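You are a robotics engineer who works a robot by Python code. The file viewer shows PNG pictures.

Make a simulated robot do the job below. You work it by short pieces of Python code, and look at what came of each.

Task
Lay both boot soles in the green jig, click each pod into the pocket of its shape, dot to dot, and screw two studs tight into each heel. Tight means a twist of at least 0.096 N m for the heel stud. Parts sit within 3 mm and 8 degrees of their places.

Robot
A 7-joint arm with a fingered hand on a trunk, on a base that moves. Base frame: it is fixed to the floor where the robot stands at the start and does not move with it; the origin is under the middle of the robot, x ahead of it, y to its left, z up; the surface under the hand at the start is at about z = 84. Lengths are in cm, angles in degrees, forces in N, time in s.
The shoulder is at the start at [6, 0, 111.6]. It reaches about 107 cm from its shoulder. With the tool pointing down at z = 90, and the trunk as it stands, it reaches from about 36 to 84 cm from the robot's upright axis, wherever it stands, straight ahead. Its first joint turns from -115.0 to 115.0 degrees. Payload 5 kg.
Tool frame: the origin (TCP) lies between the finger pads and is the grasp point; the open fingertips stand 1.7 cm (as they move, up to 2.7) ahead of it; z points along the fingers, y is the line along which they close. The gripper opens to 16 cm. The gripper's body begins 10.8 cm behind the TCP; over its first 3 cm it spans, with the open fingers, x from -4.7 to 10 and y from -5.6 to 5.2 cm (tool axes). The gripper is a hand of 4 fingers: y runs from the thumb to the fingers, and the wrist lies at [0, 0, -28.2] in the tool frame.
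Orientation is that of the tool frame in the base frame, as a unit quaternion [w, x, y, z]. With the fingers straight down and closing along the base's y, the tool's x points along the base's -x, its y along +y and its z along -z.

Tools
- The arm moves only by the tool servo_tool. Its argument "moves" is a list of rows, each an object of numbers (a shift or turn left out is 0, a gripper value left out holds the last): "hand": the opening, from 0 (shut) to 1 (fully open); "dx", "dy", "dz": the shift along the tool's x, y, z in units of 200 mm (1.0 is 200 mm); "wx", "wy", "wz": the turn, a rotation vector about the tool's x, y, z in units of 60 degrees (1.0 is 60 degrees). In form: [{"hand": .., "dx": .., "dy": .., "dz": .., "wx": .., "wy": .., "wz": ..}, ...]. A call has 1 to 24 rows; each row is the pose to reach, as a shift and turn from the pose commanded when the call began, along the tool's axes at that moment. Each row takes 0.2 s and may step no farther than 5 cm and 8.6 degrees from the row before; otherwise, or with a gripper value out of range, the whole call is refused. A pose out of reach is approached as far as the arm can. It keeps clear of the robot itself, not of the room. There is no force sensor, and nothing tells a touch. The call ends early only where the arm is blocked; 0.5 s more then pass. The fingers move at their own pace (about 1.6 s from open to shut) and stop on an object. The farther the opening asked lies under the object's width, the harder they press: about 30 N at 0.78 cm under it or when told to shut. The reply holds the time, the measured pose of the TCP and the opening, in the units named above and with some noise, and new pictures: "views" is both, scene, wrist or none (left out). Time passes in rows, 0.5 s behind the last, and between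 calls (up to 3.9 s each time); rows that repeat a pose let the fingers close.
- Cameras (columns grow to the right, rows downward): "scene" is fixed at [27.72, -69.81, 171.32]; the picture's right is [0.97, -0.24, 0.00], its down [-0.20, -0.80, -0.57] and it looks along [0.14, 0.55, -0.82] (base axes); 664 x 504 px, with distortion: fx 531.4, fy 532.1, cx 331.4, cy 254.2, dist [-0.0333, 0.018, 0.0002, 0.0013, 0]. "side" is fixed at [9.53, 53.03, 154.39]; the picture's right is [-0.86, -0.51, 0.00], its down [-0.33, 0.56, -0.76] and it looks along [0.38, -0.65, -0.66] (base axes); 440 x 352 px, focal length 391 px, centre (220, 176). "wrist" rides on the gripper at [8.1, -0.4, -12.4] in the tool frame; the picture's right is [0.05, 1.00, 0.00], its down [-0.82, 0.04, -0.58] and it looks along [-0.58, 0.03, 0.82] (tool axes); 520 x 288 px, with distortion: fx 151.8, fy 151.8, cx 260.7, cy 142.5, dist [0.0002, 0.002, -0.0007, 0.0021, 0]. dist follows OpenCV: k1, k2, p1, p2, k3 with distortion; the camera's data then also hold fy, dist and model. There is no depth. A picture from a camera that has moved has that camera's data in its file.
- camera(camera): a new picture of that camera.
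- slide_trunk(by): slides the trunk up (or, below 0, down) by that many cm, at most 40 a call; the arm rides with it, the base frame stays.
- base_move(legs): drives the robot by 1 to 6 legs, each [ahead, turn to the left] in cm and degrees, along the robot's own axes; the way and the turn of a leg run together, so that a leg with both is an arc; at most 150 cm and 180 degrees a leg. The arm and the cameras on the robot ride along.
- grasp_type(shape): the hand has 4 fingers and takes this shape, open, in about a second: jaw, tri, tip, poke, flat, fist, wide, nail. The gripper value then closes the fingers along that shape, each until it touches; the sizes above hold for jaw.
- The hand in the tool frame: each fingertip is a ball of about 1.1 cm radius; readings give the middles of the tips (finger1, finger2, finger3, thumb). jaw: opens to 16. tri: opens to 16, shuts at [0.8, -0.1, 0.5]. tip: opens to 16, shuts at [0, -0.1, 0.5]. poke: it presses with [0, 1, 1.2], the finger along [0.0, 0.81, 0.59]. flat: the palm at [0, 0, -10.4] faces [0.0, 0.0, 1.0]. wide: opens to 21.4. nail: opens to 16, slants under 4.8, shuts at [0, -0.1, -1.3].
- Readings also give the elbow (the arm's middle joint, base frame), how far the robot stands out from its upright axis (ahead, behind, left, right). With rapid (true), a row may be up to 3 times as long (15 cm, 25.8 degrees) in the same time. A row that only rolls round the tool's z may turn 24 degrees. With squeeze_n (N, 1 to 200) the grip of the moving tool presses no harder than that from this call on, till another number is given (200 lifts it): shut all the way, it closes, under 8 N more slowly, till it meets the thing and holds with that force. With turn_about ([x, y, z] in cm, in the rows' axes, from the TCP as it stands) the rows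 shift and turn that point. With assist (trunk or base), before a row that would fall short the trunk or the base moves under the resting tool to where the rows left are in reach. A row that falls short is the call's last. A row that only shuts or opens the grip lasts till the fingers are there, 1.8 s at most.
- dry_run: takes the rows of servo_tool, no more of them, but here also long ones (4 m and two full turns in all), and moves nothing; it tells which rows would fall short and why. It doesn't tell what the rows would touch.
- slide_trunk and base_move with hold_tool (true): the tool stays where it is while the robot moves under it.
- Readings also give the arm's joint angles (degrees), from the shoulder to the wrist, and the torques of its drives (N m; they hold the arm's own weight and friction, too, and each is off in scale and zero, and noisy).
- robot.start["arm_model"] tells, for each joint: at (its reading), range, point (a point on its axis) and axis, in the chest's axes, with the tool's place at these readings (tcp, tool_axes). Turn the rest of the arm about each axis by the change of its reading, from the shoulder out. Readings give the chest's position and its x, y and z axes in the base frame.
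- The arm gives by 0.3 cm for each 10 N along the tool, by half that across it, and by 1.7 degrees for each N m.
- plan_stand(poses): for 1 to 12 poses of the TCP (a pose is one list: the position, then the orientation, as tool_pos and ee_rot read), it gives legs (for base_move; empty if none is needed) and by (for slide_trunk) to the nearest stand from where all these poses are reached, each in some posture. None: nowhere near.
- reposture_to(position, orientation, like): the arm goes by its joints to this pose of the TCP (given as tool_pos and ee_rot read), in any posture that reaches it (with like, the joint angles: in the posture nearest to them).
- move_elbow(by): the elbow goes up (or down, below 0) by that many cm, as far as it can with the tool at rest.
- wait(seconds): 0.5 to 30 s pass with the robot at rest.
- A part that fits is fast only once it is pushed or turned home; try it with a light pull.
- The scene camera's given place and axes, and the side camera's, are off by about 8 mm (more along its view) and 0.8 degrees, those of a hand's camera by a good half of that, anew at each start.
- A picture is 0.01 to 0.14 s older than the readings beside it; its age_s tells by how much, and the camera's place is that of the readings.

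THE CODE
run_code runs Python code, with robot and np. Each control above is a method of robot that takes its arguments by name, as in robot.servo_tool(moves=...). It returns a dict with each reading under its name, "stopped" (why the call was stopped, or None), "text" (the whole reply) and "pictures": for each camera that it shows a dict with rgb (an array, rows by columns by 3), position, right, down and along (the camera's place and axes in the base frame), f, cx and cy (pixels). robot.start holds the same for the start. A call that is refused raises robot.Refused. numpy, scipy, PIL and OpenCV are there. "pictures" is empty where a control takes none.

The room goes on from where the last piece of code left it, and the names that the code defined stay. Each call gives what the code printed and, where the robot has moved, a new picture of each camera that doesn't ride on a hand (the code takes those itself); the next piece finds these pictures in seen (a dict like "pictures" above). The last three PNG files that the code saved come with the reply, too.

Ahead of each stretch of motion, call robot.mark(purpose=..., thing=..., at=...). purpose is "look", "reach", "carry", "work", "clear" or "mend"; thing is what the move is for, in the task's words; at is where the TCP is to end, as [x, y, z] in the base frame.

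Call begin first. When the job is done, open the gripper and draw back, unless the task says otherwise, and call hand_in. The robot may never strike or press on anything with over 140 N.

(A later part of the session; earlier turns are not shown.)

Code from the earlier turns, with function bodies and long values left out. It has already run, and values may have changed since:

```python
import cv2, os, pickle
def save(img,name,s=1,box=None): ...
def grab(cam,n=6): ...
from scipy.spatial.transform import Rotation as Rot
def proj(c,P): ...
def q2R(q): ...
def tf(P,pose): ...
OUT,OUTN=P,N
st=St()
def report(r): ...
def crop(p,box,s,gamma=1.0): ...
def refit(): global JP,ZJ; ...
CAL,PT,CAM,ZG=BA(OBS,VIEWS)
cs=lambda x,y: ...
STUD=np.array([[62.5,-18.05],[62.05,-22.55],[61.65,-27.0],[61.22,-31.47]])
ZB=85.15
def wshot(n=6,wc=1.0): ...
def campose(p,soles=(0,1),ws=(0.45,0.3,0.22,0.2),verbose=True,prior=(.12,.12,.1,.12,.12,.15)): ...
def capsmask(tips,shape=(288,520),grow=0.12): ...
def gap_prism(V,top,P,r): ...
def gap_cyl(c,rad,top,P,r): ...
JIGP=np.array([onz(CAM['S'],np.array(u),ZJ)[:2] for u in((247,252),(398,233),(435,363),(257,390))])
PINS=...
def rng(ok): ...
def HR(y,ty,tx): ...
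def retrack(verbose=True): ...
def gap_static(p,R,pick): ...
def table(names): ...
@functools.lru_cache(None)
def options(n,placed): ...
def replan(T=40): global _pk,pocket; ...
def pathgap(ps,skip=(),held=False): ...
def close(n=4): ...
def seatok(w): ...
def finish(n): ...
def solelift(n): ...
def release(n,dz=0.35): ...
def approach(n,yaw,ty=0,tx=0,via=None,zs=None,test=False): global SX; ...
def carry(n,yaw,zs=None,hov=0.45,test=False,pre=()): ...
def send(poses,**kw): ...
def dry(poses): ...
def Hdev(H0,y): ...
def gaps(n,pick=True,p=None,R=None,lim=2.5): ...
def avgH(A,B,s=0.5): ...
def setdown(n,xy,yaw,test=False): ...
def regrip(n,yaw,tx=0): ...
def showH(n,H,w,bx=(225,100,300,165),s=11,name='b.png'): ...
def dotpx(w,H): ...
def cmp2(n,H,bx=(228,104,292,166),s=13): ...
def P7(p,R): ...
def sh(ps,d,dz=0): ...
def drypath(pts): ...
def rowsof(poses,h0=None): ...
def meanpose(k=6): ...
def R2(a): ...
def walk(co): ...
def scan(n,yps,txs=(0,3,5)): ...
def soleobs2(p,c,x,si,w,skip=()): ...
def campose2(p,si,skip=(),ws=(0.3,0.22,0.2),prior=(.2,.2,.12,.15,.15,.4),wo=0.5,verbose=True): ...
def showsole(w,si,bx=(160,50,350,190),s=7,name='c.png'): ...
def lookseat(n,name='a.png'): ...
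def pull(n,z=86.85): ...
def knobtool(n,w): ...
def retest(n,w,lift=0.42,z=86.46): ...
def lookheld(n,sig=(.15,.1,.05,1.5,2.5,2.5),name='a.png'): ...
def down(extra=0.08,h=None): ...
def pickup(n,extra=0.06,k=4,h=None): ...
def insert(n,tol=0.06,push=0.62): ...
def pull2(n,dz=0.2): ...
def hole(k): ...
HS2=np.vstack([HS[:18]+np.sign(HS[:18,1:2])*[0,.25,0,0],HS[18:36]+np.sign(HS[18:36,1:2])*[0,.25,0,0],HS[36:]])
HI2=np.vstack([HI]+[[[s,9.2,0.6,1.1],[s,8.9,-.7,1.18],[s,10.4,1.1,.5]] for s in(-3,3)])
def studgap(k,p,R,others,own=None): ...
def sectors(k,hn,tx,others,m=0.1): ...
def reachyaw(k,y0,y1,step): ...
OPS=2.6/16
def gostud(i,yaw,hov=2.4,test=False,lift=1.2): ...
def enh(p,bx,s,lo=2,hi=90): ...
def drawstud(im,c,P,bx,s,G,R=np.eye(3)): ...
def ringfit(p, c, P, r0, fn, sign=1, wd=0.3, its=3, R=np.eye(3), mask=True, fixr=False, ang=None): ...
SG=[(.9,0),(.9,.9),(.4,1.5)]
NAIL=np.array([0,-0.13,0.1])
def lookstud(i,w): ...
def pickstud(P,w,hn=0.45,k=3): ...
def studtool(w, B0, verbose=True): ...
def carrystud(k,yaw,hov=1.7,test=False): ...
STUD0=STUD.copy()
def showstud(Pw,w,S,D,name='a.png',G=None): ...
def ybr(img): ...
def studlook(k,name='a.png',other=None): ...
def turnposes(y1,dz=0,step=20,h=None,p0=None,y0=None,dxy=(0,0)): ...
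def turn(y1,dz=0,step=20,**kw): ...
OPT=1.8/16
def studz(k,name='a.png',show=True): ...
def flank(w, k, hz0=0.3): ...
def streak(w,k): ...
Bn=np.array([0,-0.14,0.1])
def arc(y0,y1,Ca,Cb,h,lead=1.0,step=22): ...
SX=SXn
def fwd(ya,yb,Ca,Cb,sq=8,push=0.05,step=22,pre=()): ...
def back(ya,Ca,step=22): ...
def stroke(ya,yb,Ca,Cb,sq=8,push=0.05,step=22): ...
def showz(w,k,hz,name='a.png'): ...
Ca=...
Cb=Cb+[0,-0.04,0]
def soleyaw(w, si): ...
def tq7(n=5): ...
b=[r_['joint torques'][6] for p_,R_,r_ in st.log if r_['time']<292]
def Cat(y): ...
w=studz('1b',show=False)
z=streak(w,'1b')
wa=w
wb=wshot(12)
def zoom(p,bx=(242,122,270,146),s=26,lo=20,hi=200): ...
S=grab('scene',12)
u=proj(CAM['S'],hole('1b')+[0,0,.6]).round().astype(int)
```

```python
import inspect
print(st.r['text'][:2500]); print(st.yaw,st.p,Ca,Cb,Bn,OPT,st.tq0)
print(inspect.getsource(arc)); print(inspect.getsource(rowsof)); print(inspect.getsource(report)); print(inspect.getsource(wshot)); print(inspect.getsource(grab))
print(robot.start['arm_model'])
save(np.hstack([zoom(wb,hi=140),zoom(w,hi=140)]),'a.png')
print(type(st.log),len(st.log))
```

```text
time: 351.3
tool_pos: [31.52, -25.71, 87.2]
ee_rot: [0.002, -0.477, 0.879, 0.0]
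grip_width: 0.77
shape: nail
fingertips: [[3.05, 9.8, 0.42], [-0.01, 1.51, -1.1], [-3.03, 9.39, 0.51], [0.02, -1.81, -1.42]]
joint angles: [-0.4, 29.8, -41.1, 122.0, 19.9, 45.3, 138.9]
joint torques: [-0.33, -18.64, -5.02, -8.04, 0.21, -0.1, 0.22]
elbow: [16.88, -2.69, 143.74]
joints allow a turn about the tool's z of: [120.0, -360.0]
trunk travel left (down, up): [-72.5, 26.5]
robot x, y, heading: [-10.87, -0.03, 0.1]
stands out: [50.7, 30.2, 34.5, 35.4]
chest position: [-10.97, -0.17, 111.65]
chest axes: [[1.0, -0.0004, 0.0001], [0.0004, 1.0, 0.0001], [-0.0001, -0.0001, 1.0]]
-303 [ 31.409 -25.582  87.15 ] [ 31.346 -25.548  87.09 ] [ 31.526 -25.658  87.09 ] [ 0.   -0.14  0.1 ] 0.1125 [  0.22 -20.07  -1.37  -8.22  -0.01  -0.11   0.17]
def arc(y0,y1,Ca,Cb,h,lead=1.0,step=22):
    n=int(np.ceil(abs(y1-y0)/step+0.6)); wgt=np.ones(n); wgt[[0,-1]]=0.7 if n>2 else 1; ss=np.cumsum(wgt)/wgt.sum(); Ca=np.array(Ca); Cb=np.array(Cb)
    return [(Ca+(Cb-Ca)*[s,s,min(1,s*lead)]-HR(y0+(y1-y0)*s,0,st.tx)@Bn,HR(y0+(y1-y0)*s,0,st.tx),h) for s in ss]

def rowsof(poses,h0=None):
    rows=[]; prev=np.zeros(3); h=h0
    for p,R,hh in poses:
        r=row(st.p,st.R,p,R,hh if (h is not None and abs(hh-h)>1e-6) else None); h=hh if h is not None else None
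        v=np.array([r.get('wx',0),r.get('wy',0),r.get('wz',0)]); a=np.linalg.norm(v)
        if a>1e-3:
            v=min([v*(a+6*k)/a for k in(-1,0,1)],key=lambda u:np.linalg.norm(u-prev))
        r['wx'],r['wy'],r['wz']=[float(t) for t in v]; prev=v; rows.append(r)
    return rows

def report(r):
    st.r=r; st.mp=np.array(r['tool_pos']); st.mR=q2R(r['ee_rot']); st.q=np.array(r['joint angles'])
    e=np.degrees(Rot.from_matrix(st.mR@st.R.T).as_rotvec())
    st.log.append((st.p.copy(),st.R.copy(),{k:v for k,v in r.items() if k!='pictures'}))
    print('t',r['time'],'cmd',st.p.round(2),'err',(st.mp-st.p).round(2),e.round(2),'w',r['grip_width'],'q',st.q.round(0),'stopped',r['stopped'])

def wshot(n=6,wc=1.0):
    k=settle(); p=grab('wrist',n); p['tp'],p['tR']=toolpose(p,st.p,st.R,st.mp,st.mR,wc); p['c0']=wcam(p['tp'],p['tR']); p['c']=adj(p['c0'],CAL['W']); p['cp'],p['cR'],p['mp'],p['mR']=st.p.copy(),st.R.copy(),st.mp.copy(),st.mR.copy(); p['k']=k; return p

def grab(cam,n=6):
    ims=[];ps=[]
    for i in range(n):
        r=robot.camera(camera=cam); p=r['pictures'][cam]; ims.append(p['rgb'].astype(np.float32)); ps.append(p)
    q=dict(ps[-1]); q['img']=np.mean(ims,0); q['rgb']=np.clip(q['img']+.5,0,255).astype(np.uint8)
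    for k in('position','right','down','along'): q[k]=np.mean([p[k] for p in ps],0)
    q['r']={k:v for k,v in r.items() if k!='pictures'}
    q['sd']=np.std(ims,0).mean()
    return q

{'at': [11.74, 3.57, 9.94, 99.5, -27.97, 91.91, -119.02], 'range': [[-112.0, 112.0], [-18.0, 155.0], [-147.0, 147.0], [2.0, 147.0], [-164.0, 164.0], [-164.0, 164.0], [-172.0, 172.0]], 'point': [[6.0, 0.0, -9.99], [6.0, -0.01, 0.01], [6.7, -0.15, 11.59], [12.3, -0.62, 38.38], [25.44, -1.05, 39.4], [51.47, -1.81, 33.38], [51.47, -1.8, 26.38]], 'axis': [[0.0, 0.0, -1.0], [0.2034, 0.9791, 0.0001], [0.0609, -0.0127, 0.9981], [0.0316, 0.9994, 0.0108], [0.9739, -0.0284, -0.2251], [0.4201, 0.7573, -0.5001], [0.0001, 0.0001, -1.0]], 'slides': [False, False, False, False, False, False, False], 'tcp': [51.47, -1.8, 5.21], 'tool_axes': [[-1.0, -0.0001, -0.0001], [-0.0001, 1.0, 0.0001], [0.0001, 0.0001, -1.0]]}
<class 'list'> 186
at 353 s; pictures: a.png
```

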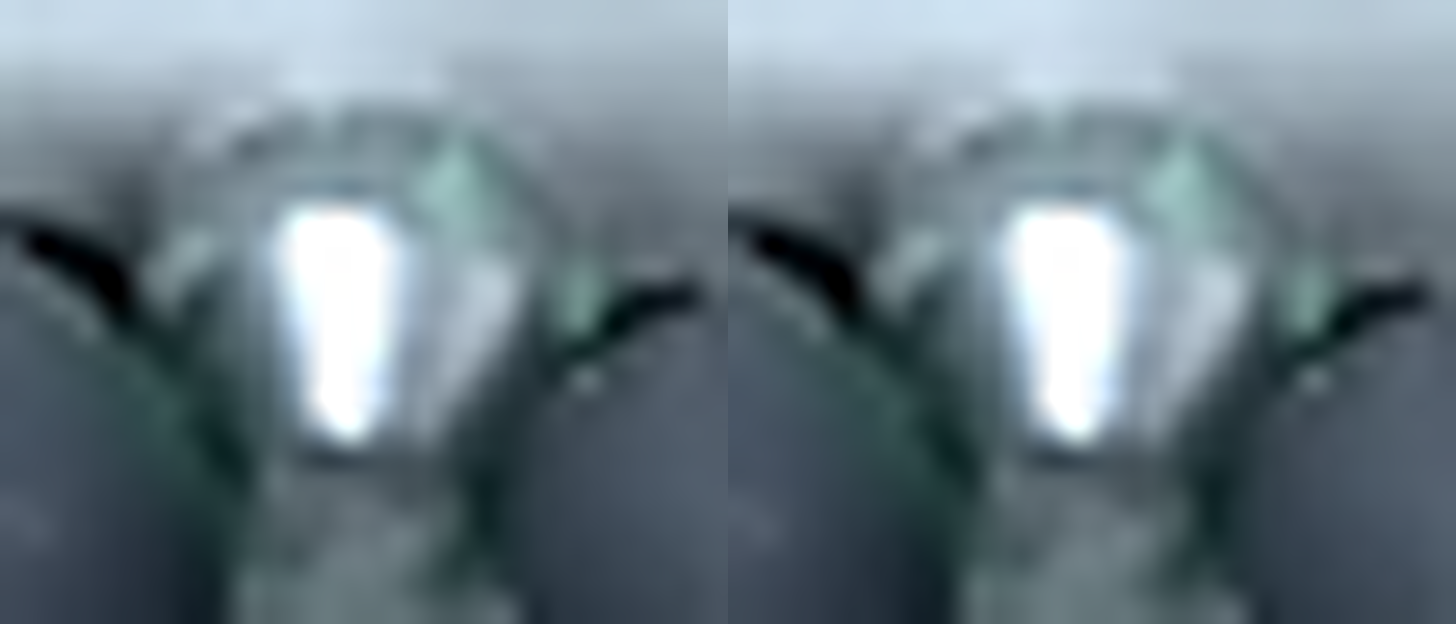

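```python
for p,R,r in st.log[-32:]:
    e=np.degrees(Rot.from_matrix(q2R(r['ee_rot'])@R.T).as_rotvec())
    print(r['time'],round(np.degrees(np.arctan2(R[1,0],R[0,0]))),p.round(2),(np.array(r['tool_pos'])-p).round(2),e.round(2),r['grip_width'],r['fingertips'][1],r['fingertips'][3],r['joint torques'][4:])
```

```text
262.7 -15 [ 48.6  -28.35  86.95] [ 0.06 -0.12 -0.07] [-0.03 -0.23 -0.09] 1.43 [-0.05, 1.57, -1.27] [-0.03, -1.96, -1.51] [-0.08, 0.02, 0.1]
266.1 50 [28.19  4.99 86.53] [ 0.29 -0.17  0.05] [ 0.15 -0.06 -0.1 ] 2.07 [0.01, 1.98, -1.2] [0.09, -2.27, -1.44] [0.04, -0.13, 0.07]
267.4 50 [27.9   4.89 84.3 ] [ 0.23 -0.07 -0.11] [ 0.15 -0.06 -0.1 ] 1.7 [0.02, 1.9, -1.17] [0.04, -2.12, -1.28] [0.07, -0.16, 0.17]
268.5 50 [27.9   4.89 84.3 ] [ 0.29 -0.13 -0.06] [-0.01 -0.26 -0.2 ] 1.24 [0.04, 1.61, -1.2] [-0.01, -1.96, -1.34] [0.17, 0.38, 0.09]
270.0 50 [28.08  4.79 84.44] [ 0.27  0.02 -0.08] [ 0.1  -0.21 -0.2 ] 1.66 [0.0, 1.78, -1.12] [0.01, -2.16, -1.26] [0.09, 0.05, 0.1]
271.5 50 [28.08  4.79 84.44] [ 0.3  -0.06 -0.04] [-0.06 -0.41 -0.1 ] 0.7 [-0.01, 1.32, -1.14] [0.03, -1.69, -1.45] [0.11, 0.27, 0.15]
276.4 -88 [ 27.07 -28.13  87.32] [ 0.19 -0.06  0.06] [0.16 0.   0.18] 0.7 [-0.01, 1.32, -1.14] [0.03, -1.69, -1.45] [-0.03, -0.07, 0.09]
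277.5 -88 [ 26.98 -28.12  86.27] [ 0.12 -0.14  0.18] [ 0.08 -0.08  0.22] 0.79 [-0.01, 1.32, -1.14] [0.03, -1.69, -1.45] [0.01, -0.05, 0.18]
278.1 -88 [ 26.98 -28.12  85.5 ] [ 0.16 -0.15  0.92] [-0.08 -0.08  0.06] 1.16 [-0.06, 1.47, -1.38] [0.03, -1.68, -1.58] [-0.03, -0.36, 0.17]
278.9 -88 [ 26.98 -28.12  86.84] [ 0.14 -0.21 -0.21] [0.   0.   0.22] 0.71 [0.04, 1.4, -1.08] [-0.01, -1.7, -1.42] [-0.1, 0.07, 0.15]
279.6 -88 [ 26.98 -28.12  87.04] [ 0.18 -0.21 -0.21] [0.   0.   0.22] 0.7 [-0.01, 1.28, -1.11] [-0.01, -1.7, -1.42] [-0.13, 0.12, 0.15]
280.4 -88 [ 26.98 -28.12  86.66] [ 0.26 -0.1   0.01] [0.   0.   0.22] 1.38 [-0.02, 1.89, -1.14] [0.0, -2.23, -1.38] [-0.03, -0.04, 0.13]
285.8 85 [ 61.32 -31.48  88.35] [ 0.12 -0.15  0.09] [-0.08 -0.08 -0.03] 2.42 [-0.01, 2.26, -1.07] [-0.04, -2.47, -1.45] [0.15, -0.13, 0.15]
286.9 85 [ 61.3  -31.53  85.66] [ 0.15 -0.25 -0.03] [-0.08 -0.08 -0.03] 2.42 [-0.01, 2.26, -1.07] [-0.04, -2.47, -1.45] [0.09, -0.15, 0.15]
288.8 85 [ 61.3  -31.53  85.66] [ 0.13 -0.18  0.06] [-0.09 -0.24 -0.03] 1.07 [-0.02, 1.35, -1.17] [0.02, -2.01, -1.37] [0.03, -0.01, 0.11]
292.4 8 [ 31.31 -25.89  88.6 ] [ 0.03 -0.04 -0.11] [ 0.22  0.13 -0.09] 1.07 [-0.02, 1.35, -1.17] [-0.01, -1.85, -1.33] [-0.08, -0.09, 0.09]
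293.5 8 [ 31.16 -25.83  87.86] [ 0.22 -0.07 -0.1 ] [ 0.11  0.12 -0.09] 1.07 [-0.02, 1.35, -1.17] [-0.01, -1.85, -1.33] [0.02, 0.02, 0.1]
294.5 8 [ 31.21 -25.84  87.45] [ 0.22 -0.07 -0.06] [ 0.22  0.13 -0.09] 1.06 [-0.02, 1.35, -1.17] [-0.01, -1.85, -1.33] [-0.06, -0.29, 0.08]
295.3 8 [ 31.23 -25.84  87.2 ] [ 0.2  -0.08  0.16] [ 0.11  0.01 -0.09] 1.05 [-0.02, 1.35, -1.17] [-0.01, -1.85, -1.33] [-0.25, 0.23, 0.12]
297.8 -122 [ 31.33 -25.46  87.2 ] [ 0.04 -0.12  0.1 ] [ 0.11 -0.2  -0.36] 0.99 [-0.02, 1.35, -1.17] [-0.01, -1.85, -1.33] [0.03, -0.07, 0.08]
302.7 -122 [ 31.33 -25.59  87.27] [ 0.08 -0.15  0.04] [ 0.01 -0.26 -0.36] 0.9 [0.04, 1.51, -1.15] [-0.01, -1.85, -1.33] [0.04, 0.04, 0.17]
307.4 -124 [ 31.41 -25.52  87.21] [ 0.18 -0.31  0.19] [-0.2  -0.36 -0.72] 0.91 [0.04, 1.51, -1.15] [0.01, -1.8, -1.42] [0.48, 0.57, 0.08]
312.1 -124 [ 31.49 -25.36  87.17] [ 0.03 -0.33  0.  ] [-0.15 -0.21 -0.21] 1.05 [0.04, 1.51, -1.15] [0.01, -1.8, -1.42] [0.88, 1.02, 0.07]
314.1 12 [ 31.33 -25.83  87.27] [ 0.08 -0.22 -0.02] [-0.23 -0.02  0.29] 1.8 [-0.04, 1.94, -1.12] [0.02, -2.22, -1.41] [-0.01, -0.11, 0.17]
316.6 -123 [ 31.41 -25.54  87.2 ] [ 0.04 -0.11  0.  ] [-0.05 -0.16 -0.54] 0.95 [0.03, 1.48, -1.15] [0.03, -1.92, -1.41] [-0.12, 0.02, 0.1]
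321.3 -123 [ 31.41 -25.54  87.17] [ 0.07 -0.12  0.02] [-0.04 -0.41 -0.28] 0.82 [-0.04, 1.47, -1.11] [-0.11, -1.79, -1.42] [0.25, -0.05, 0.17]
326.0 -123 [ 31.41 -25.54  87.14] [ 0.14 -0.13  0.09] [ 0.26  0.01 -0.54] 0.98 [0.02, 1.47, -1.15] [-0.11, -1.79, -1.42] [0.45, 0.37, 0.13]
330.8 -123 [ 31.41 -25.58  87.15] [ 0.15 -0.06  0.11] [ 0.11 -0.2  -0.28] 0.83 [0.03, 1.53, -1.13] [-0.11, -1.79, -1.42] [0.09, 0.18, 0.08]
335.7 -123 [ 31.41 -25.58  87.15] [ 0.15  0.03 -0.09] [ 0.11 -0.2  -0.44] 0.91 [0.03, 1.53, -1.13] [-0.11, -1.79, -1.42] [-0.01, -0.08, 0.08]
340.5 -123 [ 31.41 -25.58  87.15] [ 0.11  0.07 -0.04] [ 0.26  0.01 -0.54] 0.74 [0.03, 1.42, -1.2] [0.0, -1.83, -1.27] [-0.13, 0.06, 0.09]
345.4 -123 [ 31.41 -25.58  87.15] [ 0.1  -0.12  0.06] [ 0.01 -0.26 -0.28] 0.86 [-0.01, 1.51, -1.1] [0.02, -1.81, -1.42] [0.23, -0.08, 0.19]
351.3 -123 [ 31.41 -25.58  87.15] [ 0.11 -0.13  0.05] [ 0.11 -0.2  -0.03] 0.77 [-0.01, 1.51, -1.1] [0.02, -1.81, -1.42] [0.21, -0.1, 0.22]
at 353 s; pictures: none, as the robot has not moved
```

```python
robot.mark(purpose='work',thing='heel stud',at=[31.41,-25.58,87.15])
w_old=w
r=stroke(-253,-303,Cat(-253)+[0,.03,0],Cb,sq=35,push=0.04,step=15)
w=studz('1b',show=False); print(streak(w,'1b'))
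print([robot.camera(camera='wrist').get('joint torques') for i in range(3)])
save(np.hstack([zoom(w_old,hi=140),zoom(w,hi=140)]),'a.png')
```

```text
t 356.3 cmd [ 31.41 -25.58  87.15] err [ 0.13 -0.13  0.05] [ 0.06 -0.36 -0.44] w 0.54 q [ -0.  30. -41. 122.  20.  45. 139.] stopped None
turned 1589 F 1.7 [[2.97, 9.8, 0.35], [-0.04, 1.45, -1.09], [-3.04, 10.1, 0.23], [0.09, -1.84, -1.29]] [-0.44, -18.14, -4.12, -8.96, 0.21, -0.05, 0.16]
cam2 [ 0.048 -0.093  0.054  0.086  0.443 -0.534 -0.054 -0.148] n 129 119 mad 0.12 0.44 tcp [ 31.348 -25.632  87.132] -cmd [-0.06 -0.05 -0.02]
hole in tool [-0.066 -0.155  0.782]
(np.float64(-0.046), np.float64(1.3))
[None, None, None]
at 356 s; pictures: scene, side, a.png
```

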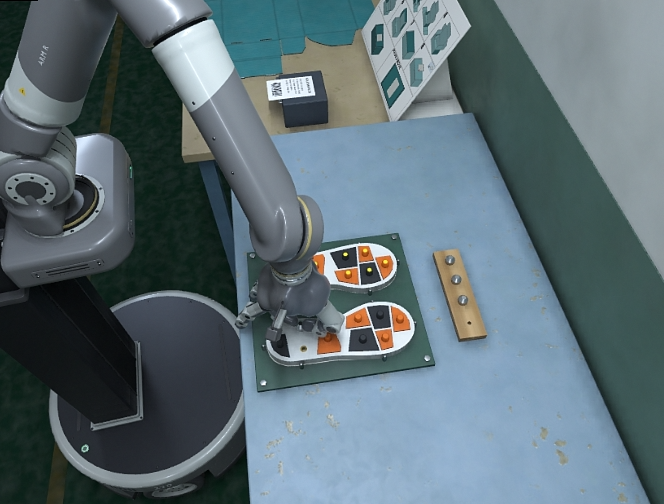

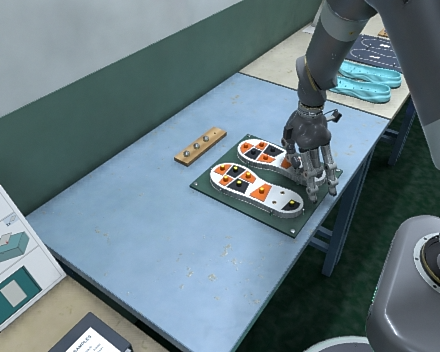

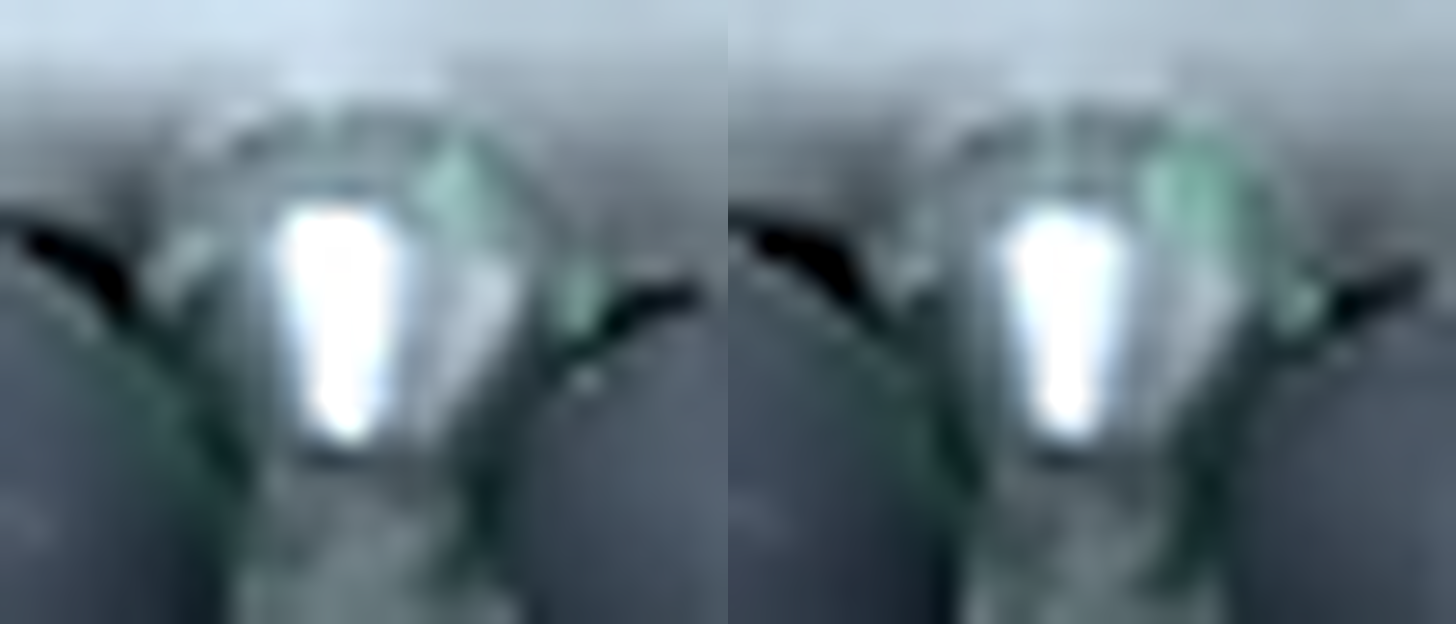

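```python
v=[]
for i in range(6):
    r=robot.wait(seconds=0.5); v.append(r['joint torques']+[r['grip_width']]+r['fingertips'][1]+r['fingertips'][3])
v=np.array(v); print(v); print(v.mean(0).round(3))
# free-air baseline of joint 7 against its angle
A=np.array([(r['joint angles'][6],r['joint angles'][5],r['joint torques'][6],p[2],r['time']) for p,R,r in st.log if r['time']<297])
A=A[A[:,3]>87.3]; print(len(A),A[:,2].mean(),A[:,2].std())
X=np.c_[np.ones(len(A)),np.cos(np.radians(A[:,0])),np.sin(np.radians(A[:,0]))]; c=np.linalg.lstsq(X,A[:,2],rcond=None)[0]; print(c,(A[:,2]-X@c).std())
```

```text
[[ -0.61 -18.58  -4.05  -9.05   0.43  -0.03   0.14   0.54  -0.04   1.45  -1.09   0.09  -1.84  -1.29]
 [ -0.75 -18.62  -4.18  -9.18   0.41   0.01   0.14   0.54  -0.04   1.45  -1.09   0.09  -1.84  -1.29]
 [ -0.68 -18.46  -4.05  -9.13   0.42   0.01   0.15   0.54  -0.04   1.45  -1.09   0.09  -1.84  -1.29]
 [ -0.84 -18.54  -4.08  -8.98   0.41  -0.01   0.15   0.54  -0.04   1.45  -1.09   0.09  -1.84  -1.29]
 [ -0.67 -18.41  -4.17  -8.97   0.42  -0.01   0.17   0.54  -0.04   1.45  -1.09   0.09  -1.84  -1.29]
 [ -0.85 -18.53  -4.04  -9.22   0.44   0.     0.14   0.54  -0.04   1.45  -1.09   0.09  -1.84  -1.29]]
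[ -0.733 -18.523  -4.095  -9.088   0.422  -0.005   0.148   0.54   -0.04    1.45   -1.09    0.09   -1.84   -1.29 ]
21 0.1123809523809524 0.02843618786063546
[ 0.097  0.023 -0.022] 0.025622114058571725
at 359 s; pictures: scene, side
```

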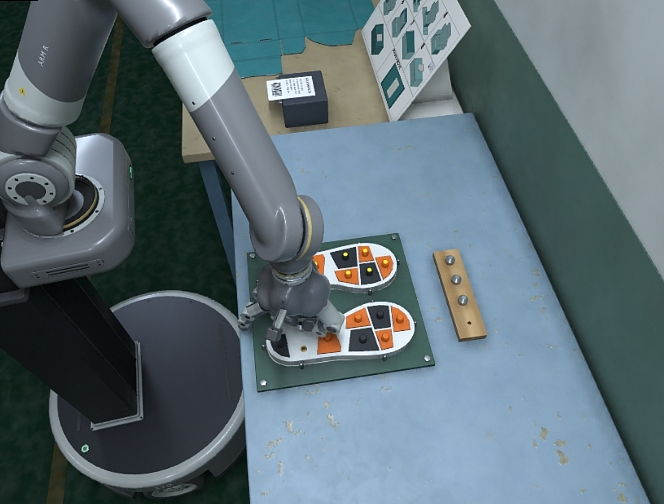

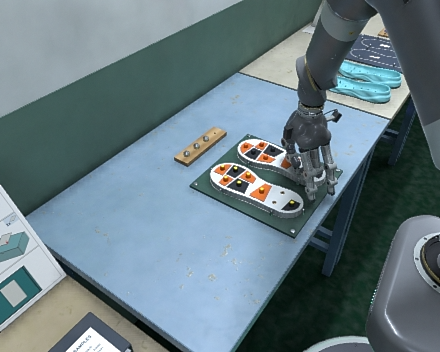

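```python
w2=dict(w); g=grab('wrist',24); w2['img']=g['img']; 
def collar(p,k,hs=np.arange(.05,.95,.05),az=np.arange(-75,76,2),r=.9):
    Hk=hole(k)+st.HO; d=p['c']['position']-Hk if isinstance(p['c'],dict) else None
    a0=np.degrees(np.arctan2(d[1],d[0])); out=[]
    for h in hs:
        a=np.radians(a0+az); P=Hk+np.c_[r*np.cos(a),r*np.sin(a),h+0*a]; uv=proj(p['c'],P).astype(np.float32)
        out.append(cv2.remap(p['img'].astype(np.float32),uv[None,:,0],uv[None,:,1],cv2.INTER_CUBIC)[0])
    return np.array(out)
print(w['c'].keys())
ims=[]
for p in [globals().get('wa'),w_old,w2]:
    if p is None: continue
    a=p['img'][122:136,244:268].astype(np.float32); ims.append(cv2.resize(np.clip((a-55)/(110-55),0,1)*255,None,fx=22,fy=22,interpolation=cv2.INTER_NEAREST).astype(np.uint8))
print(len(ims)); save(np.hstack(ims),'a.png')
cs=[collar(p,'1b') for p in (w_old,w2)]
save(np.vstack([cv2.resize(np.clip((c-50)/(120-50),0,1)*255,None,fx=12,fy=12,interpolation=cv2.INTER_CUBIC).clip(0,255).astype(np.uint8) for c in cs]),'b.png')
```

```text
dict_keys(['C', 'R', 'f', 'fy', 'cx', 'cy', 'dist'])
3
Traceback (most recent call last):
  File "code206", line 15, in <module>
    cs=[collar(p,'1b') for p in (w_old,w2)]
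        ~~~~~~^^^^^^^^
  File "code206", line 3, in collar
    Hk=hole(k)+st.HO; d=p['c']['position']-Hk if isinstance(p['c'],dict) else None
                        ~~~~~~^^^^^^^^^^^^
KeyError: 'position'
at 359 s; pictures: a.png
```

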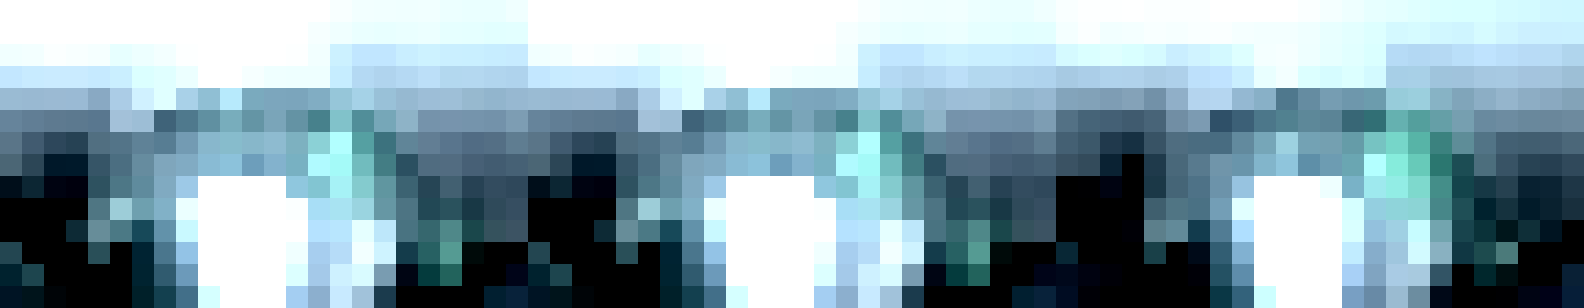

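```python
def lean(dy=2,n=4,sq=35):
    C=st.p+st.R@Bn; ps=[(C-HR(st.yaw-dy*s,0,st.tx)@Bn,HR(st.yaw-dy*s,0,st.tx),0.0) for s in np.arange(1,n+1)/n]
    r=send(ps,squeeze_n=sq); st.yaw-=dy; print(r['joint angles'],r['joint torques'],r['fingertips']); return r
print(st.r['joint angles'])
r=lean(2,4); tq7(3)
```

```text
[-0.3, 29.7, -41.1, 122.0, 19.8, 45.4, 139.1]
t 360.2 cmd [ 31.41 -25.58  87.15] err [ 0.13 -0.13  0.04] [ 0.06 -0.36  0.54] w 0.55 q [ -1.  30. -41. 122.  20.  45. 140.] stopped None
[-0.6, 29.8, -41.4, 122.0, 20.2, 45.4, 139.9] [-0.19, -17.19, -4.19, -7.71, 0.43, 0.1, 0.28] [[3.05, 9.38, 0.37], [-0.04, 1.45, -1.09], [-3.01, 9.41, 0.55], [0.09, -1.84, -1.29]]
q7 torque [0.28, 0.29, 0.32, 0.31] mean 0.3
at 362 s; pictures: scene, side
```

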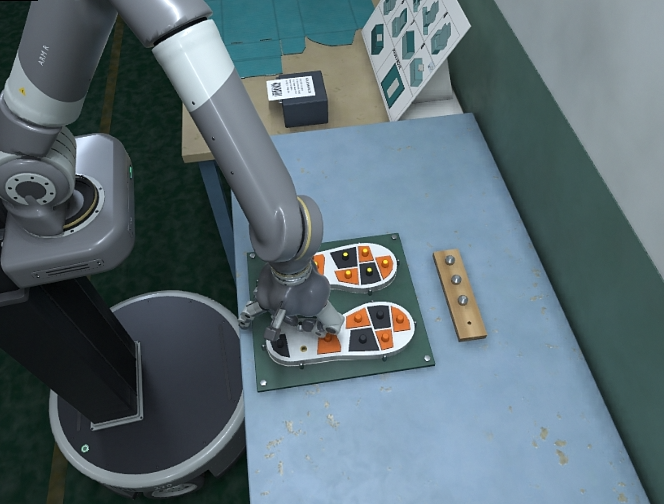

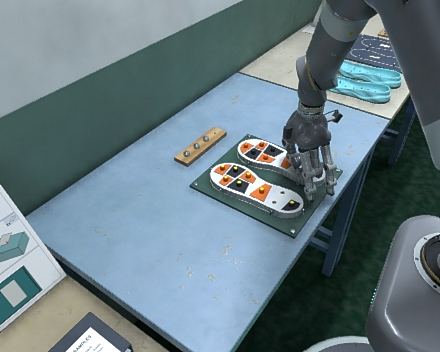

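```python
r=lean(2,4); tq7(2)
```

```text
t 362.7 cmd [ 31.41 -25.57  87.15] err [ 0.15 -0.14  0.04] [ 0.2  -0.15  0.59] w 0.55 q [ -1.  30. -42. 122.  20.  46. 142.] stopped None
[-1.1, 30.2, -42.0, 121.8, 20.4, 45.9, 141.5] [-0.64, -17.18, -4.64, -8.73, 0.74, -0.08, 0.44] [[3.05, 9.38, 0.37], [-0.04, 1.45, -1.09], [-3.01, 9.41, 0.55], [0.09, -1.84, -1.29]]
q7 torque [0.44, 0.45, 0.45] mean 0.447
at 364 s; pictures: scene, side
```

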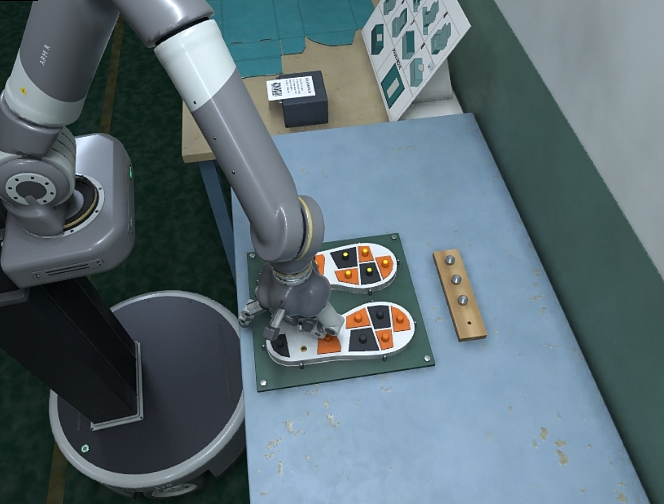

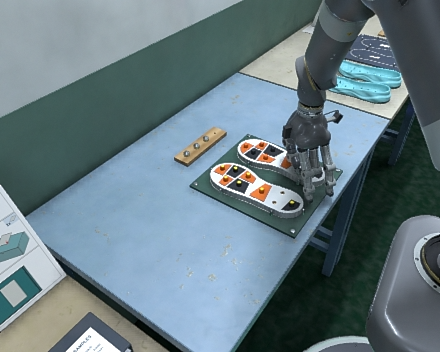

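```python
print(studgap('1b',st.p,st.R,[]))
ft=np.array(st.r['fingertips']); W=ft@st.R.T+st.p; print(W); print(PINS); print(JIGP)
for c in PINS: print(np.round(c[:2],1),[round(float(np.linalg.norm(q[:2]-c[:2])),2) for q in W[[0,2]]])
sc=grab('scene',6); sd=grab('side',6)
save(np.hstack([enh(sc,(225,270,365,380),5,1,99),enh(sd,(270,130,360,240),5,1,99)]),'a.png')
```

```text
{'knobh': np.float64(0.22821226933353), 'knobi': np.float64(3.3499027391066005), 'pin': np.float64(1.96961744484727), 'plate': np.float64(1.0899999999999863), 'sole': np.float64(0.422038912929533)}
[[ 22.088 -22.365  86.78 ]
 [ 30.281 -24.669  88.24 ]
 [ 25.711 -17.507  86.6  ]
 [ 32.83  -26.753  88.44 ]]
[[ 32.299  -9.472]
 [ 46.814  -9.909]
 [ 52.951 -16.204]
 [ 45.844 -21.267]
 [ 31.209 -18.713]
 [ 25.476 -13.557]
 [ 30.257 -32.488]
 [ 44.639 -34.495]
 [ 51.746 -29.321]
 [ 45.591 -23.135]
 [ 30.734 -23.196]
 [ 24.217 -27.316]]
[[ 24.565  -5.953]
 [ 55.11   -8.741]
 [ 52.824 -37.17 ]
 [ 22.069 -34.625]]
[32.3 -9.5] [16.45, 10.39]
[46.8 -9.9] [27.69, 22.43]
[ 53.  -16.2] [31.47, 27.27]
[ 45.8 -21.3] [23.78, 20.48]
[ 31.2 -18.7] [9.82, 5.63]
[ 25.5 -13.6] [9.44, 3.96]
[ 30.3 -32.5] [13.01, 15.66]
[ 44.6 -34.5] [25.61, 25.43]
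[ 51.7 -29.3] [30.46, 28.59]
[ 45.6 -23.1] [23.52, 20.66]
[ 30.7 -23.2] [8.69, 7.59]
[ 24.2 -27.3] [5.39, 9.92]
at 364 s; pictures: a.png
```

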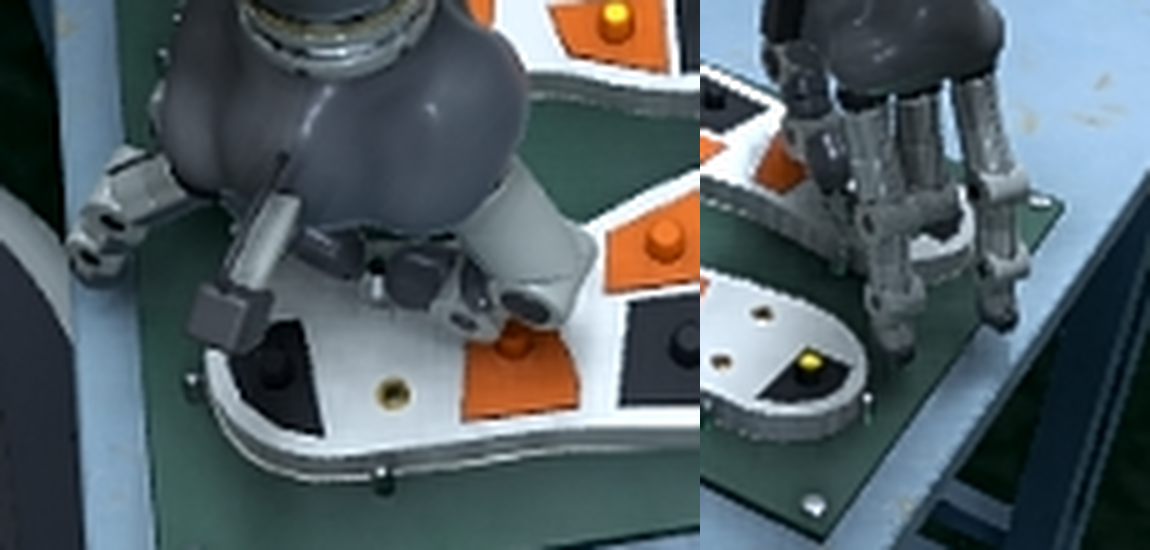

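```python
o=tf(OUT*[1,1],SX[0][[0,1,5]]); print('finger3 to sole0',np.linalg.norm(o-W[2,:2],axis=1).min())
print(HS2.shape,HI2.shape); print(HS2.round(2)); print(HI2.round(2))
print(STUD,STUD0,NAIL,OPS,st.HO,st.B)
for hn in(.6,.7,.8,.9):
    print(hn,[ (tx,sectors('1a',hn,tx,['1b'])) for tx in (0,-2)])
for y in range(-200,-345,-10):
    Ra=HR(y,0,0); p=hole('1a')+[0,0,.65]-Ra@[0,-0.1,0.1]; print(y,{k:round(v,2) for k,v in studgap('1a',p,Ra,['1b']).items()})
```

```text
finger3 to sole0 1.5007759870835908
(48, 4) (30, 4)
[[  0.     1.65  -1.22   1.05]
 [  0.     2.47  -1.45   1.05]
 [  0.     3.28  -1.67   1.05]
 [  0.     4.1   -1.9    1.05]
 [  0.    -2.    -1.45   1.25]
 [  0.    -2.82  -1.61   1.25]
 [  0.    -3.63  -1.76   1.25]
 [  0.    -4.45  -1.92   1.25]
 [ -0.3    4.1   -1.9    1.1 ]
 [  0.3    4.1   -1.9    1.1 ]
 [ -0.35  -4.45  -1.92   1.3 ]
 [  0.35  -4.45  -1.92   1.3 ]
 [  0.     4.1   -1.9    1.05]
 [  0.     5.48  -3.75   1.27]
 [  0.     6.85  -5.6    1.5 ]
 [  0.    -4.45  -1.92   1.25]
 [  0.    -5.8   -3.76   1.52]
 [  0.    -7.15  -5.6    1.8 ]
 [  0.     2.3   -1.22   1.05]
 [  0.     3.12  -1.45   1.05]
 [  0.     3.93  -1.67   1.05]
 [  0.     4.75  -1.9    1.05]
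 [  0.    -2.65  -1.45   1.25]
 [  0.    -3.47  -1.61   1.25]
 [  0.    -4.28  -1.76   1.25]
 [  0.    -5.1   -1.92   1.25]
 [ -0.3    4.75  -1.9    1.1 ]
 [  0.3    4.75  -1.9    1.1 ]
 [ -0.35  -5.1   -1.92   1.3 ]
 [  0.35  -5.1   -1.92   1.3 ]
 [  0.     4.75  -1.9    1.05]
 [  0.     5.8   -3.75   1.27]
 [  0.     6.85  -5.6    1.5 ]
 [  0.    -5.1   -1.92   1.25]
 [  0.    -6.12  -3.76   1.52]
 [  0.    -7.15  -5.6    1.8 ]
 [ -3.     7.4   -6.     1.5 ]
 [ -3.     5.6   -8.2    1.5 ]
 [ -3.     3.8  -10.4    1.5 ]
 [  3.     7.4   -6.     1.5 ]
 [  3.     5.6   -8.2    1.5 ]
 [  3.     3.8  -10.4    1.5 ]
 [  0.     0.   -14.     5.  ]
 [ -5.6    0.   -12.7    1.2 ]
 [ -5.6    0.   -15.2    1.2 ]
 [  8.4    0.   -12.6    1.9 ]
 [  0.     0.   -20.     4.6 ]
 [  0.     0.   -27.     6.  ]]
[[-3.   12.3  -1.3   1.1 ]
 [-3.   11.28 -2.15  1.18]
 [-3.   10.25 -3.    1.25]
 [-3.   13.6  -1.1   0.5 ]
 [-3.   11.2  -0.53  1.1 ]
 [-3.   10.4  -1.52  1.18]
 [-3.    9.6  -2.5   1.25]
 [-3.   12.5  -0.33  0.5 ]
 [-3.   10.    0.22  1.1 ]
 [-3.    9.45 -0.99  1.18]
 [-3.    8.9  -2.2   1.25]
 [-3.   11.3   0.42  0.5 ]
 [ 3.   12.3  -1.3   1.1 ]
 [ 3.   11.28 -2.15  1.18]
 [ 3.   10.25 -3.    1.25]
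 [ 3.   13.6  -1.1   0.5 ]
 [ 3.   11.2  -0.53  1.1 ]
 [ 3.   10.4  -1.52  1.18]
 [ 3.    9.6  -2.5   1.25]
 [ 3.   12.5  -0.33  0.5 ]
 [ 3.   10.    0.22  1.1 ]
 [ 3.    9.45 -0.99  1.18]
 [ 3.    8.9  -2.2   1.25]
 [ 3.   11.3   0.42  0.5 ]
 [-3.    9.2   0.6   1.1 ]
 [-3.    8.9  -0.7   1.18]
 [-3.   10.4   1.1   0.5 ]
 [ 3.    9.2   0.6   1.1 ]
 [ 3.    8.9  -0.7   1.18]
 [ 3.   10.4   1.1   0.5 ]]
[[ 62.5  -18.05]
 [ 62.05 -22.55]
 [ 61.65 -27.  ]
 [200.   200.  ]] [[ 62.5  -18.05]
 [ 62.05 -22.55]
 [ 61.65 -27.  ]
 [ 61.22 -31.47]] [ 0.   -0.13  0.1 ] 0.1625 [ 0.009  0.035 -0.   ] [ 0.16 -0.15  0.55]
0.6 [(0, [(-330, -306, 24), (-282, -270, 12), (-246, -213, 33), (-159, -135, 24)]), (-2, [(-330, -309, 21), (-276, -210, 66), (-159, -138, 21)])]
0.7 [(0, [(-333, -297, 36), (-291, -210, 81), (-159, -135, 24)]), (-2, [(-330, -306, 24), (-279, -207, 72), (-162, -138, 24)])]
0.8 [(0, [(-333, -210, 123), (-162, -135, 27), (-30, -30, 0)]), (-2, [(-330, -303, 27), (-285, -204, 81), (-165, -138, 27)])]
0.9 [(0, [(-336, -207, 129), (-162, -135, 27), (-30, -27, 3)]), (-2, [(-330, -204, 126), (-168, -138, 30)])]
-200 {'knobh': np.float64(2.22), 'studh': np.float64(-0.25), 'knobi': np.float64(7.5), 'studi': 9, 'pin': np.float64(5.5), 'plate': np.float64(2.44), 'sole': np.float64(5.43)}
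-210 {'knobh': np.float64(1.8), 'studh': np.float64(0.1), 'knobi': np.float64(6.78), 'studi': 9, 'pin': np.float64(5.36), 'plate': np.float64(1.65), 'sole': np.float64(4.94)}
-220 {'knobh': np.float64(1.21), 'studh': np.float64(0.66), 'knobi': np.float64(6.06), 'studi': 9, 'pin': np.float64(5.33), 'plate': np.float64(1.07), 'sole': np.float64(4.41)}
-230 {'knobh': np.float64(0.65), 'studh': np.float64(1.06), 'knobi': np.float64(5.36), 'studi': 9, 'pin': np.float64(4.95), 'plate': np.float64(1.04), 'sole': np.float64(3.9)}
-240 {'knobh': np.float64(0.27), 'studh': np.float64(1.45), 'knobi': np.float64(4.71), 'studi': 9, 'pin': np.float64(3.71), 'plate': np.float64(1.17), 'sole': np.float64(3.33)}
-250 {'knobh': np.float64(0.09), 'studh': np.float64(1.78), 'knobi': np.float64(4.16), 'studi': np.float64(8.61), 'pin': np.float64(2.54), 'plate': np.float64(1.32), 'sole': np.float64(2.86)}
-260 {'knobh': np.float64(0.08), 'studh': np.float64(2.09), 'knobi': np.float64(3.75), 'studi': np.float64(7.95), 'pin': np.float64(1.54), 'plate': np.float64(1.04), 'sole': np.float64(2.37)}
-270 {'knobh': np.float64(0.15), 'studh': np.float64(2.38), 'knobi': np.float64(3.53), 'studi': np.float64(7.26), 'pin': np.float64(0.97), 'plate': np.float64(1.08), 'sole': np.float64(1.96)}
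-280 {'knobh': np.float64(0.21), 'studh': np.float64(2.46), 'knobi': np.float64(3.53), 'studi': np.float64(6.54), 'pin': np.float64(1.21), 'plate': np.float64(1.08), 'sole': np.float64(1.73)}
-290 {'knobh': np.float64(0.06), 'studh': np.float64(2.18), 'knobi': np.float64(3.74), 'studi': np.float64(5.81), 'pin': np.float64(2.11), 'plate': np.float64(1.04), 'sole': np.float64(1.58)}
-300 {'knobh': np.float64(0.08), 'studh': np.float64(1.89), 'knobi': np.float64(3.66), 'studi': np.float64(5.11), 'pin': np.float64(1.22), 'plate': np.float64(1.04), 'sole': np.float64(1.55)}
-310 {'knobh': np.float64(0.29), 'studh': np.float64(1.55), 'knobi': np.float64(3.5), 'studi': np.float64(4.45), 'pin': np.float64(0.96), 'plate': np.float64(1.04), 'sole': np.float64(1.63)}
-320 {'knobh': np.float64(0.67), 'studh': np.float64(1.17), 'knobi': np.float64(3.57), 'studi': np.float64(3.89), 'pin': np.float64(1.54), 'plate': np.float64(1.04), 'sole': np.float64(1.61)}
-330 {'knobh': np.float64(1.14), 'studh': np.float64(0.79), 'knobi': np.float64(3.85), 'studi': np.float64(3.46), 'pin': np.float64(1.19), 'plate': np.float64(1.04), 'sole': np.float64(0.43)}
-340 {'knobh': np.float64(1.59), 'studh': np.float64(0.28), 'knobi': np.float64(4.3), 'studi': np.float64(3.21), 'pin': np.float64(-0.32), 'plate': np.float64(1.04), 'sole': np.float64(-0.18)}
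at 364 s; pictures: none, as the robot has not moved
```

```python
def pickgap(i,y,hn=.45):
    R=HR(y,0,0); p=np.r_[STUD[i],ZB+hn]-R@NAIL; g={}
    for nm,Sp in(('h',HS2),('i',HI2)):
        P=Sp[:,:3]@R.T+p; r=Sp[:,3]
        g['stud'+nm]=min([9]+[min(gap_cyl(np.r_[STUD[j],ZB],1.0,ZB+1.0,P,r),gap_cyl(np.r_[STUD[j],ZB],.6,ZB+1.62,P,r)) for j in range(4) if j!=i])
        if nm=='i':
            g['pin']=min(gap_cyl(c,.35,ZJ+1.7,P,r) for c in PINS); g['plate']=gap_prism(JIGP,ZJ,P,r)
            a=STUD0[0]-STUD0[3]; a=a/np.linalg.norm(a); b=np.array([-a[1],a[0]]); c=STUD0.mean(0)
            g['block']=gap_prism(np.array([c+a*10+b*2.3,c+a*10-b*2.3,c-a*10-b*2.3,c-a*10+b*2.3])[::-1],ZB,P,r)
            g['sole']=min(gap_prism(tf(OUT[::4]*[1,1-2*i_],SX[i_][[0,1,5]]),SX[i_][2],P,r) for i_ in(0,1))
    return {k:round(float(v),2) for k,v in g.items()},dry([(p,R,OPS)])[:60]
for y in [-95,-120,-140,-150,-160,-200,-210,-215,-220,-225,-230,-240]:
    print(y,pickgap(2,y))
```

```text
-95 ({'studh': 2.73, 'studi': 6.96, 'pin': 17.16, 'plate': 15.9, 'block': 5.65, 'sole': 18.01}, 'would fall short: row 1 (row 1: joint 6, 7 at its end (1 is ')
-120 ({'studh': 1.96, 'studi': 8.78, 'pin': 15.39, 'plate': 13.77, 'block': 3.66, 'sole': 16.21}, 'would fall short: row 1 (row 1: the arm would meet the robot')
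-140 ({'studh': 1.19, 'studi': 9.0, 'pin': 13.38, 'plate': 11.13, 'block': 1.32, 'sole': 14.0}, 'every row is in reach')
-150 ({'studh': 0.62, 'studi': 9.0, 'pin': 12.21, 'plate': 9.6, 'block': 0.62, 'sole': 12.72}, 'every row is in reach')
-160 ({'studh': -0.01, 'studi': 9.0, 'pin': 10.93, 'plate': 8.0, 'block': 0.86, 'sole': 11.33}, 'every row is in reach')
-200 ({'studh': -0.43, 'studi': 9.0, 'pin': 4.98, 'plate': 1.44, 'block': 0.93, 'sole': 4.94}, 'every row is in reach')
-210 ({'studh': -0.02, 'studi': 9.0, 'pin': 3.35, 'plate': 0.14, 'block': 0.87, 'sole': 3.33}, 'every row is in reach')
-215 ({'studh': 0.28, 'studi': 9.0, 'pin': 2.52, 'plate': -0.43, 'block': 0.74, 'sole': 2.53}, 'every row is in reach')
-220 ({'studh': 0.6, 'studi': 9.0, 'pin': 1.69, 'plate': -0.64, 'block': 0.61, 'sole': 1.65}, 'every row is in reach')
-225 ({'studh': 0.92, 'studi': 9.0, 'pin': 0.86, 'plate': -0.66, 'block': 0.79, 'sole': 0.66}, 'every row is in reach')
-230 ({'studh': 1.18, 'studi': 9.0, 'pin': 0.06, 'plate': -0.66, 'block': 1.22, 'sole': -0.29}, 'every row is in reach')
-240 ({'studh': 1.59, 'studi': 9.0, 'pin': -1.05, 'plate': -0.66, 'block': 2.36, 'sole': -1.1}, 'every row is in reach')
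at 364 s; pictures: scene, side
```

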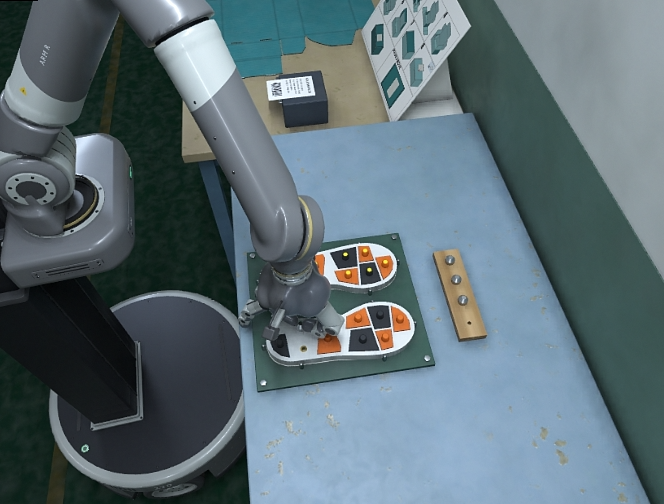

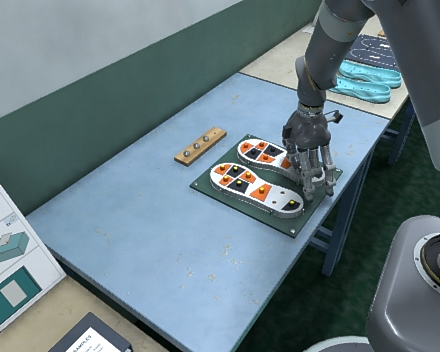

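```python
def letgo(dz=1.4):
    robot.mark(purpose='clear',thing='heel stud',at=[float(a) for a in st.p+[0,0,dz]])
    ps=[(st.p,st.R,OPT),(st.p+[0,0,.35*dz],st.R,OPT),(st.p+[0,0,dz],st.R,OPT)]
    return send(ps,squeeze_n=20)
letgo()
gostud(2,-135,test=True,lift=0.8)
```

```text
t 365.6 cmd [ 31.41 -25.57  88.55] err [ 0.37 -0.03 -0.08] [ 0.2  -0.15 -0.02] w 1.83 q [ -2.  29. -44. 122.  18.  48. 143.] stopped None
24 {} every row is in reach
at 366 s; pictures: scene, side
```

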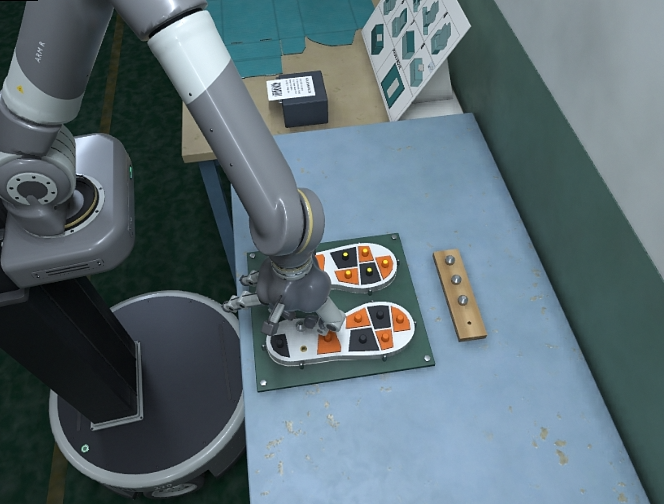

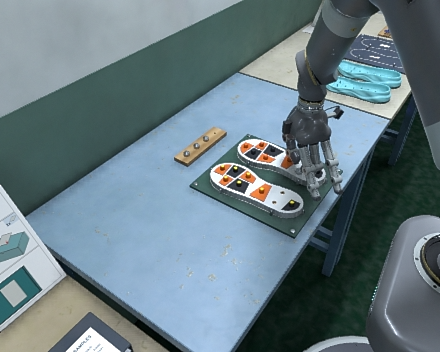

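```python
r=gostud(2,-135,lift=0.8); print(r['joint torques'])
w=wshot(10); w['hm']=capsmask(r['fingertips']); campose(w); P=lookstud(2,w)
bx=(232,96,288,152); im=enh(w,bx,12,2,98); im2=im.copy(); drawstud(im2,w['c'],P,bx,12,SG); save(np.hstack([im,im2]),'a.png'); save(w['rgb'],'b.png')
```

```text
t 370.9 cmd [ 61.72 -27.07  88.35] err [ 0.13 -0.14 -0.03] [-0.02 -0.26 -0.08] w 2.37 q [ 22.  57.  -0.  57. -21.  77.   1.] stopped None
[0.25, -33.08, -0.44, -11.85, 0.07, -0.18, 0.15]
cam [-0.045 -0.121  0.121 -0.07   0.069 -0.027 -0.12 ] n 207 mad 0.24 tcp [ 61.776 -27.102  88.155] -cmd [ 0.06 -0.03 -0.19]
stud [ 61.615 -26.954  86.05 ] 0.889 0.019 60
at 371 s; pictures: scene, side, a.png, b.png
```

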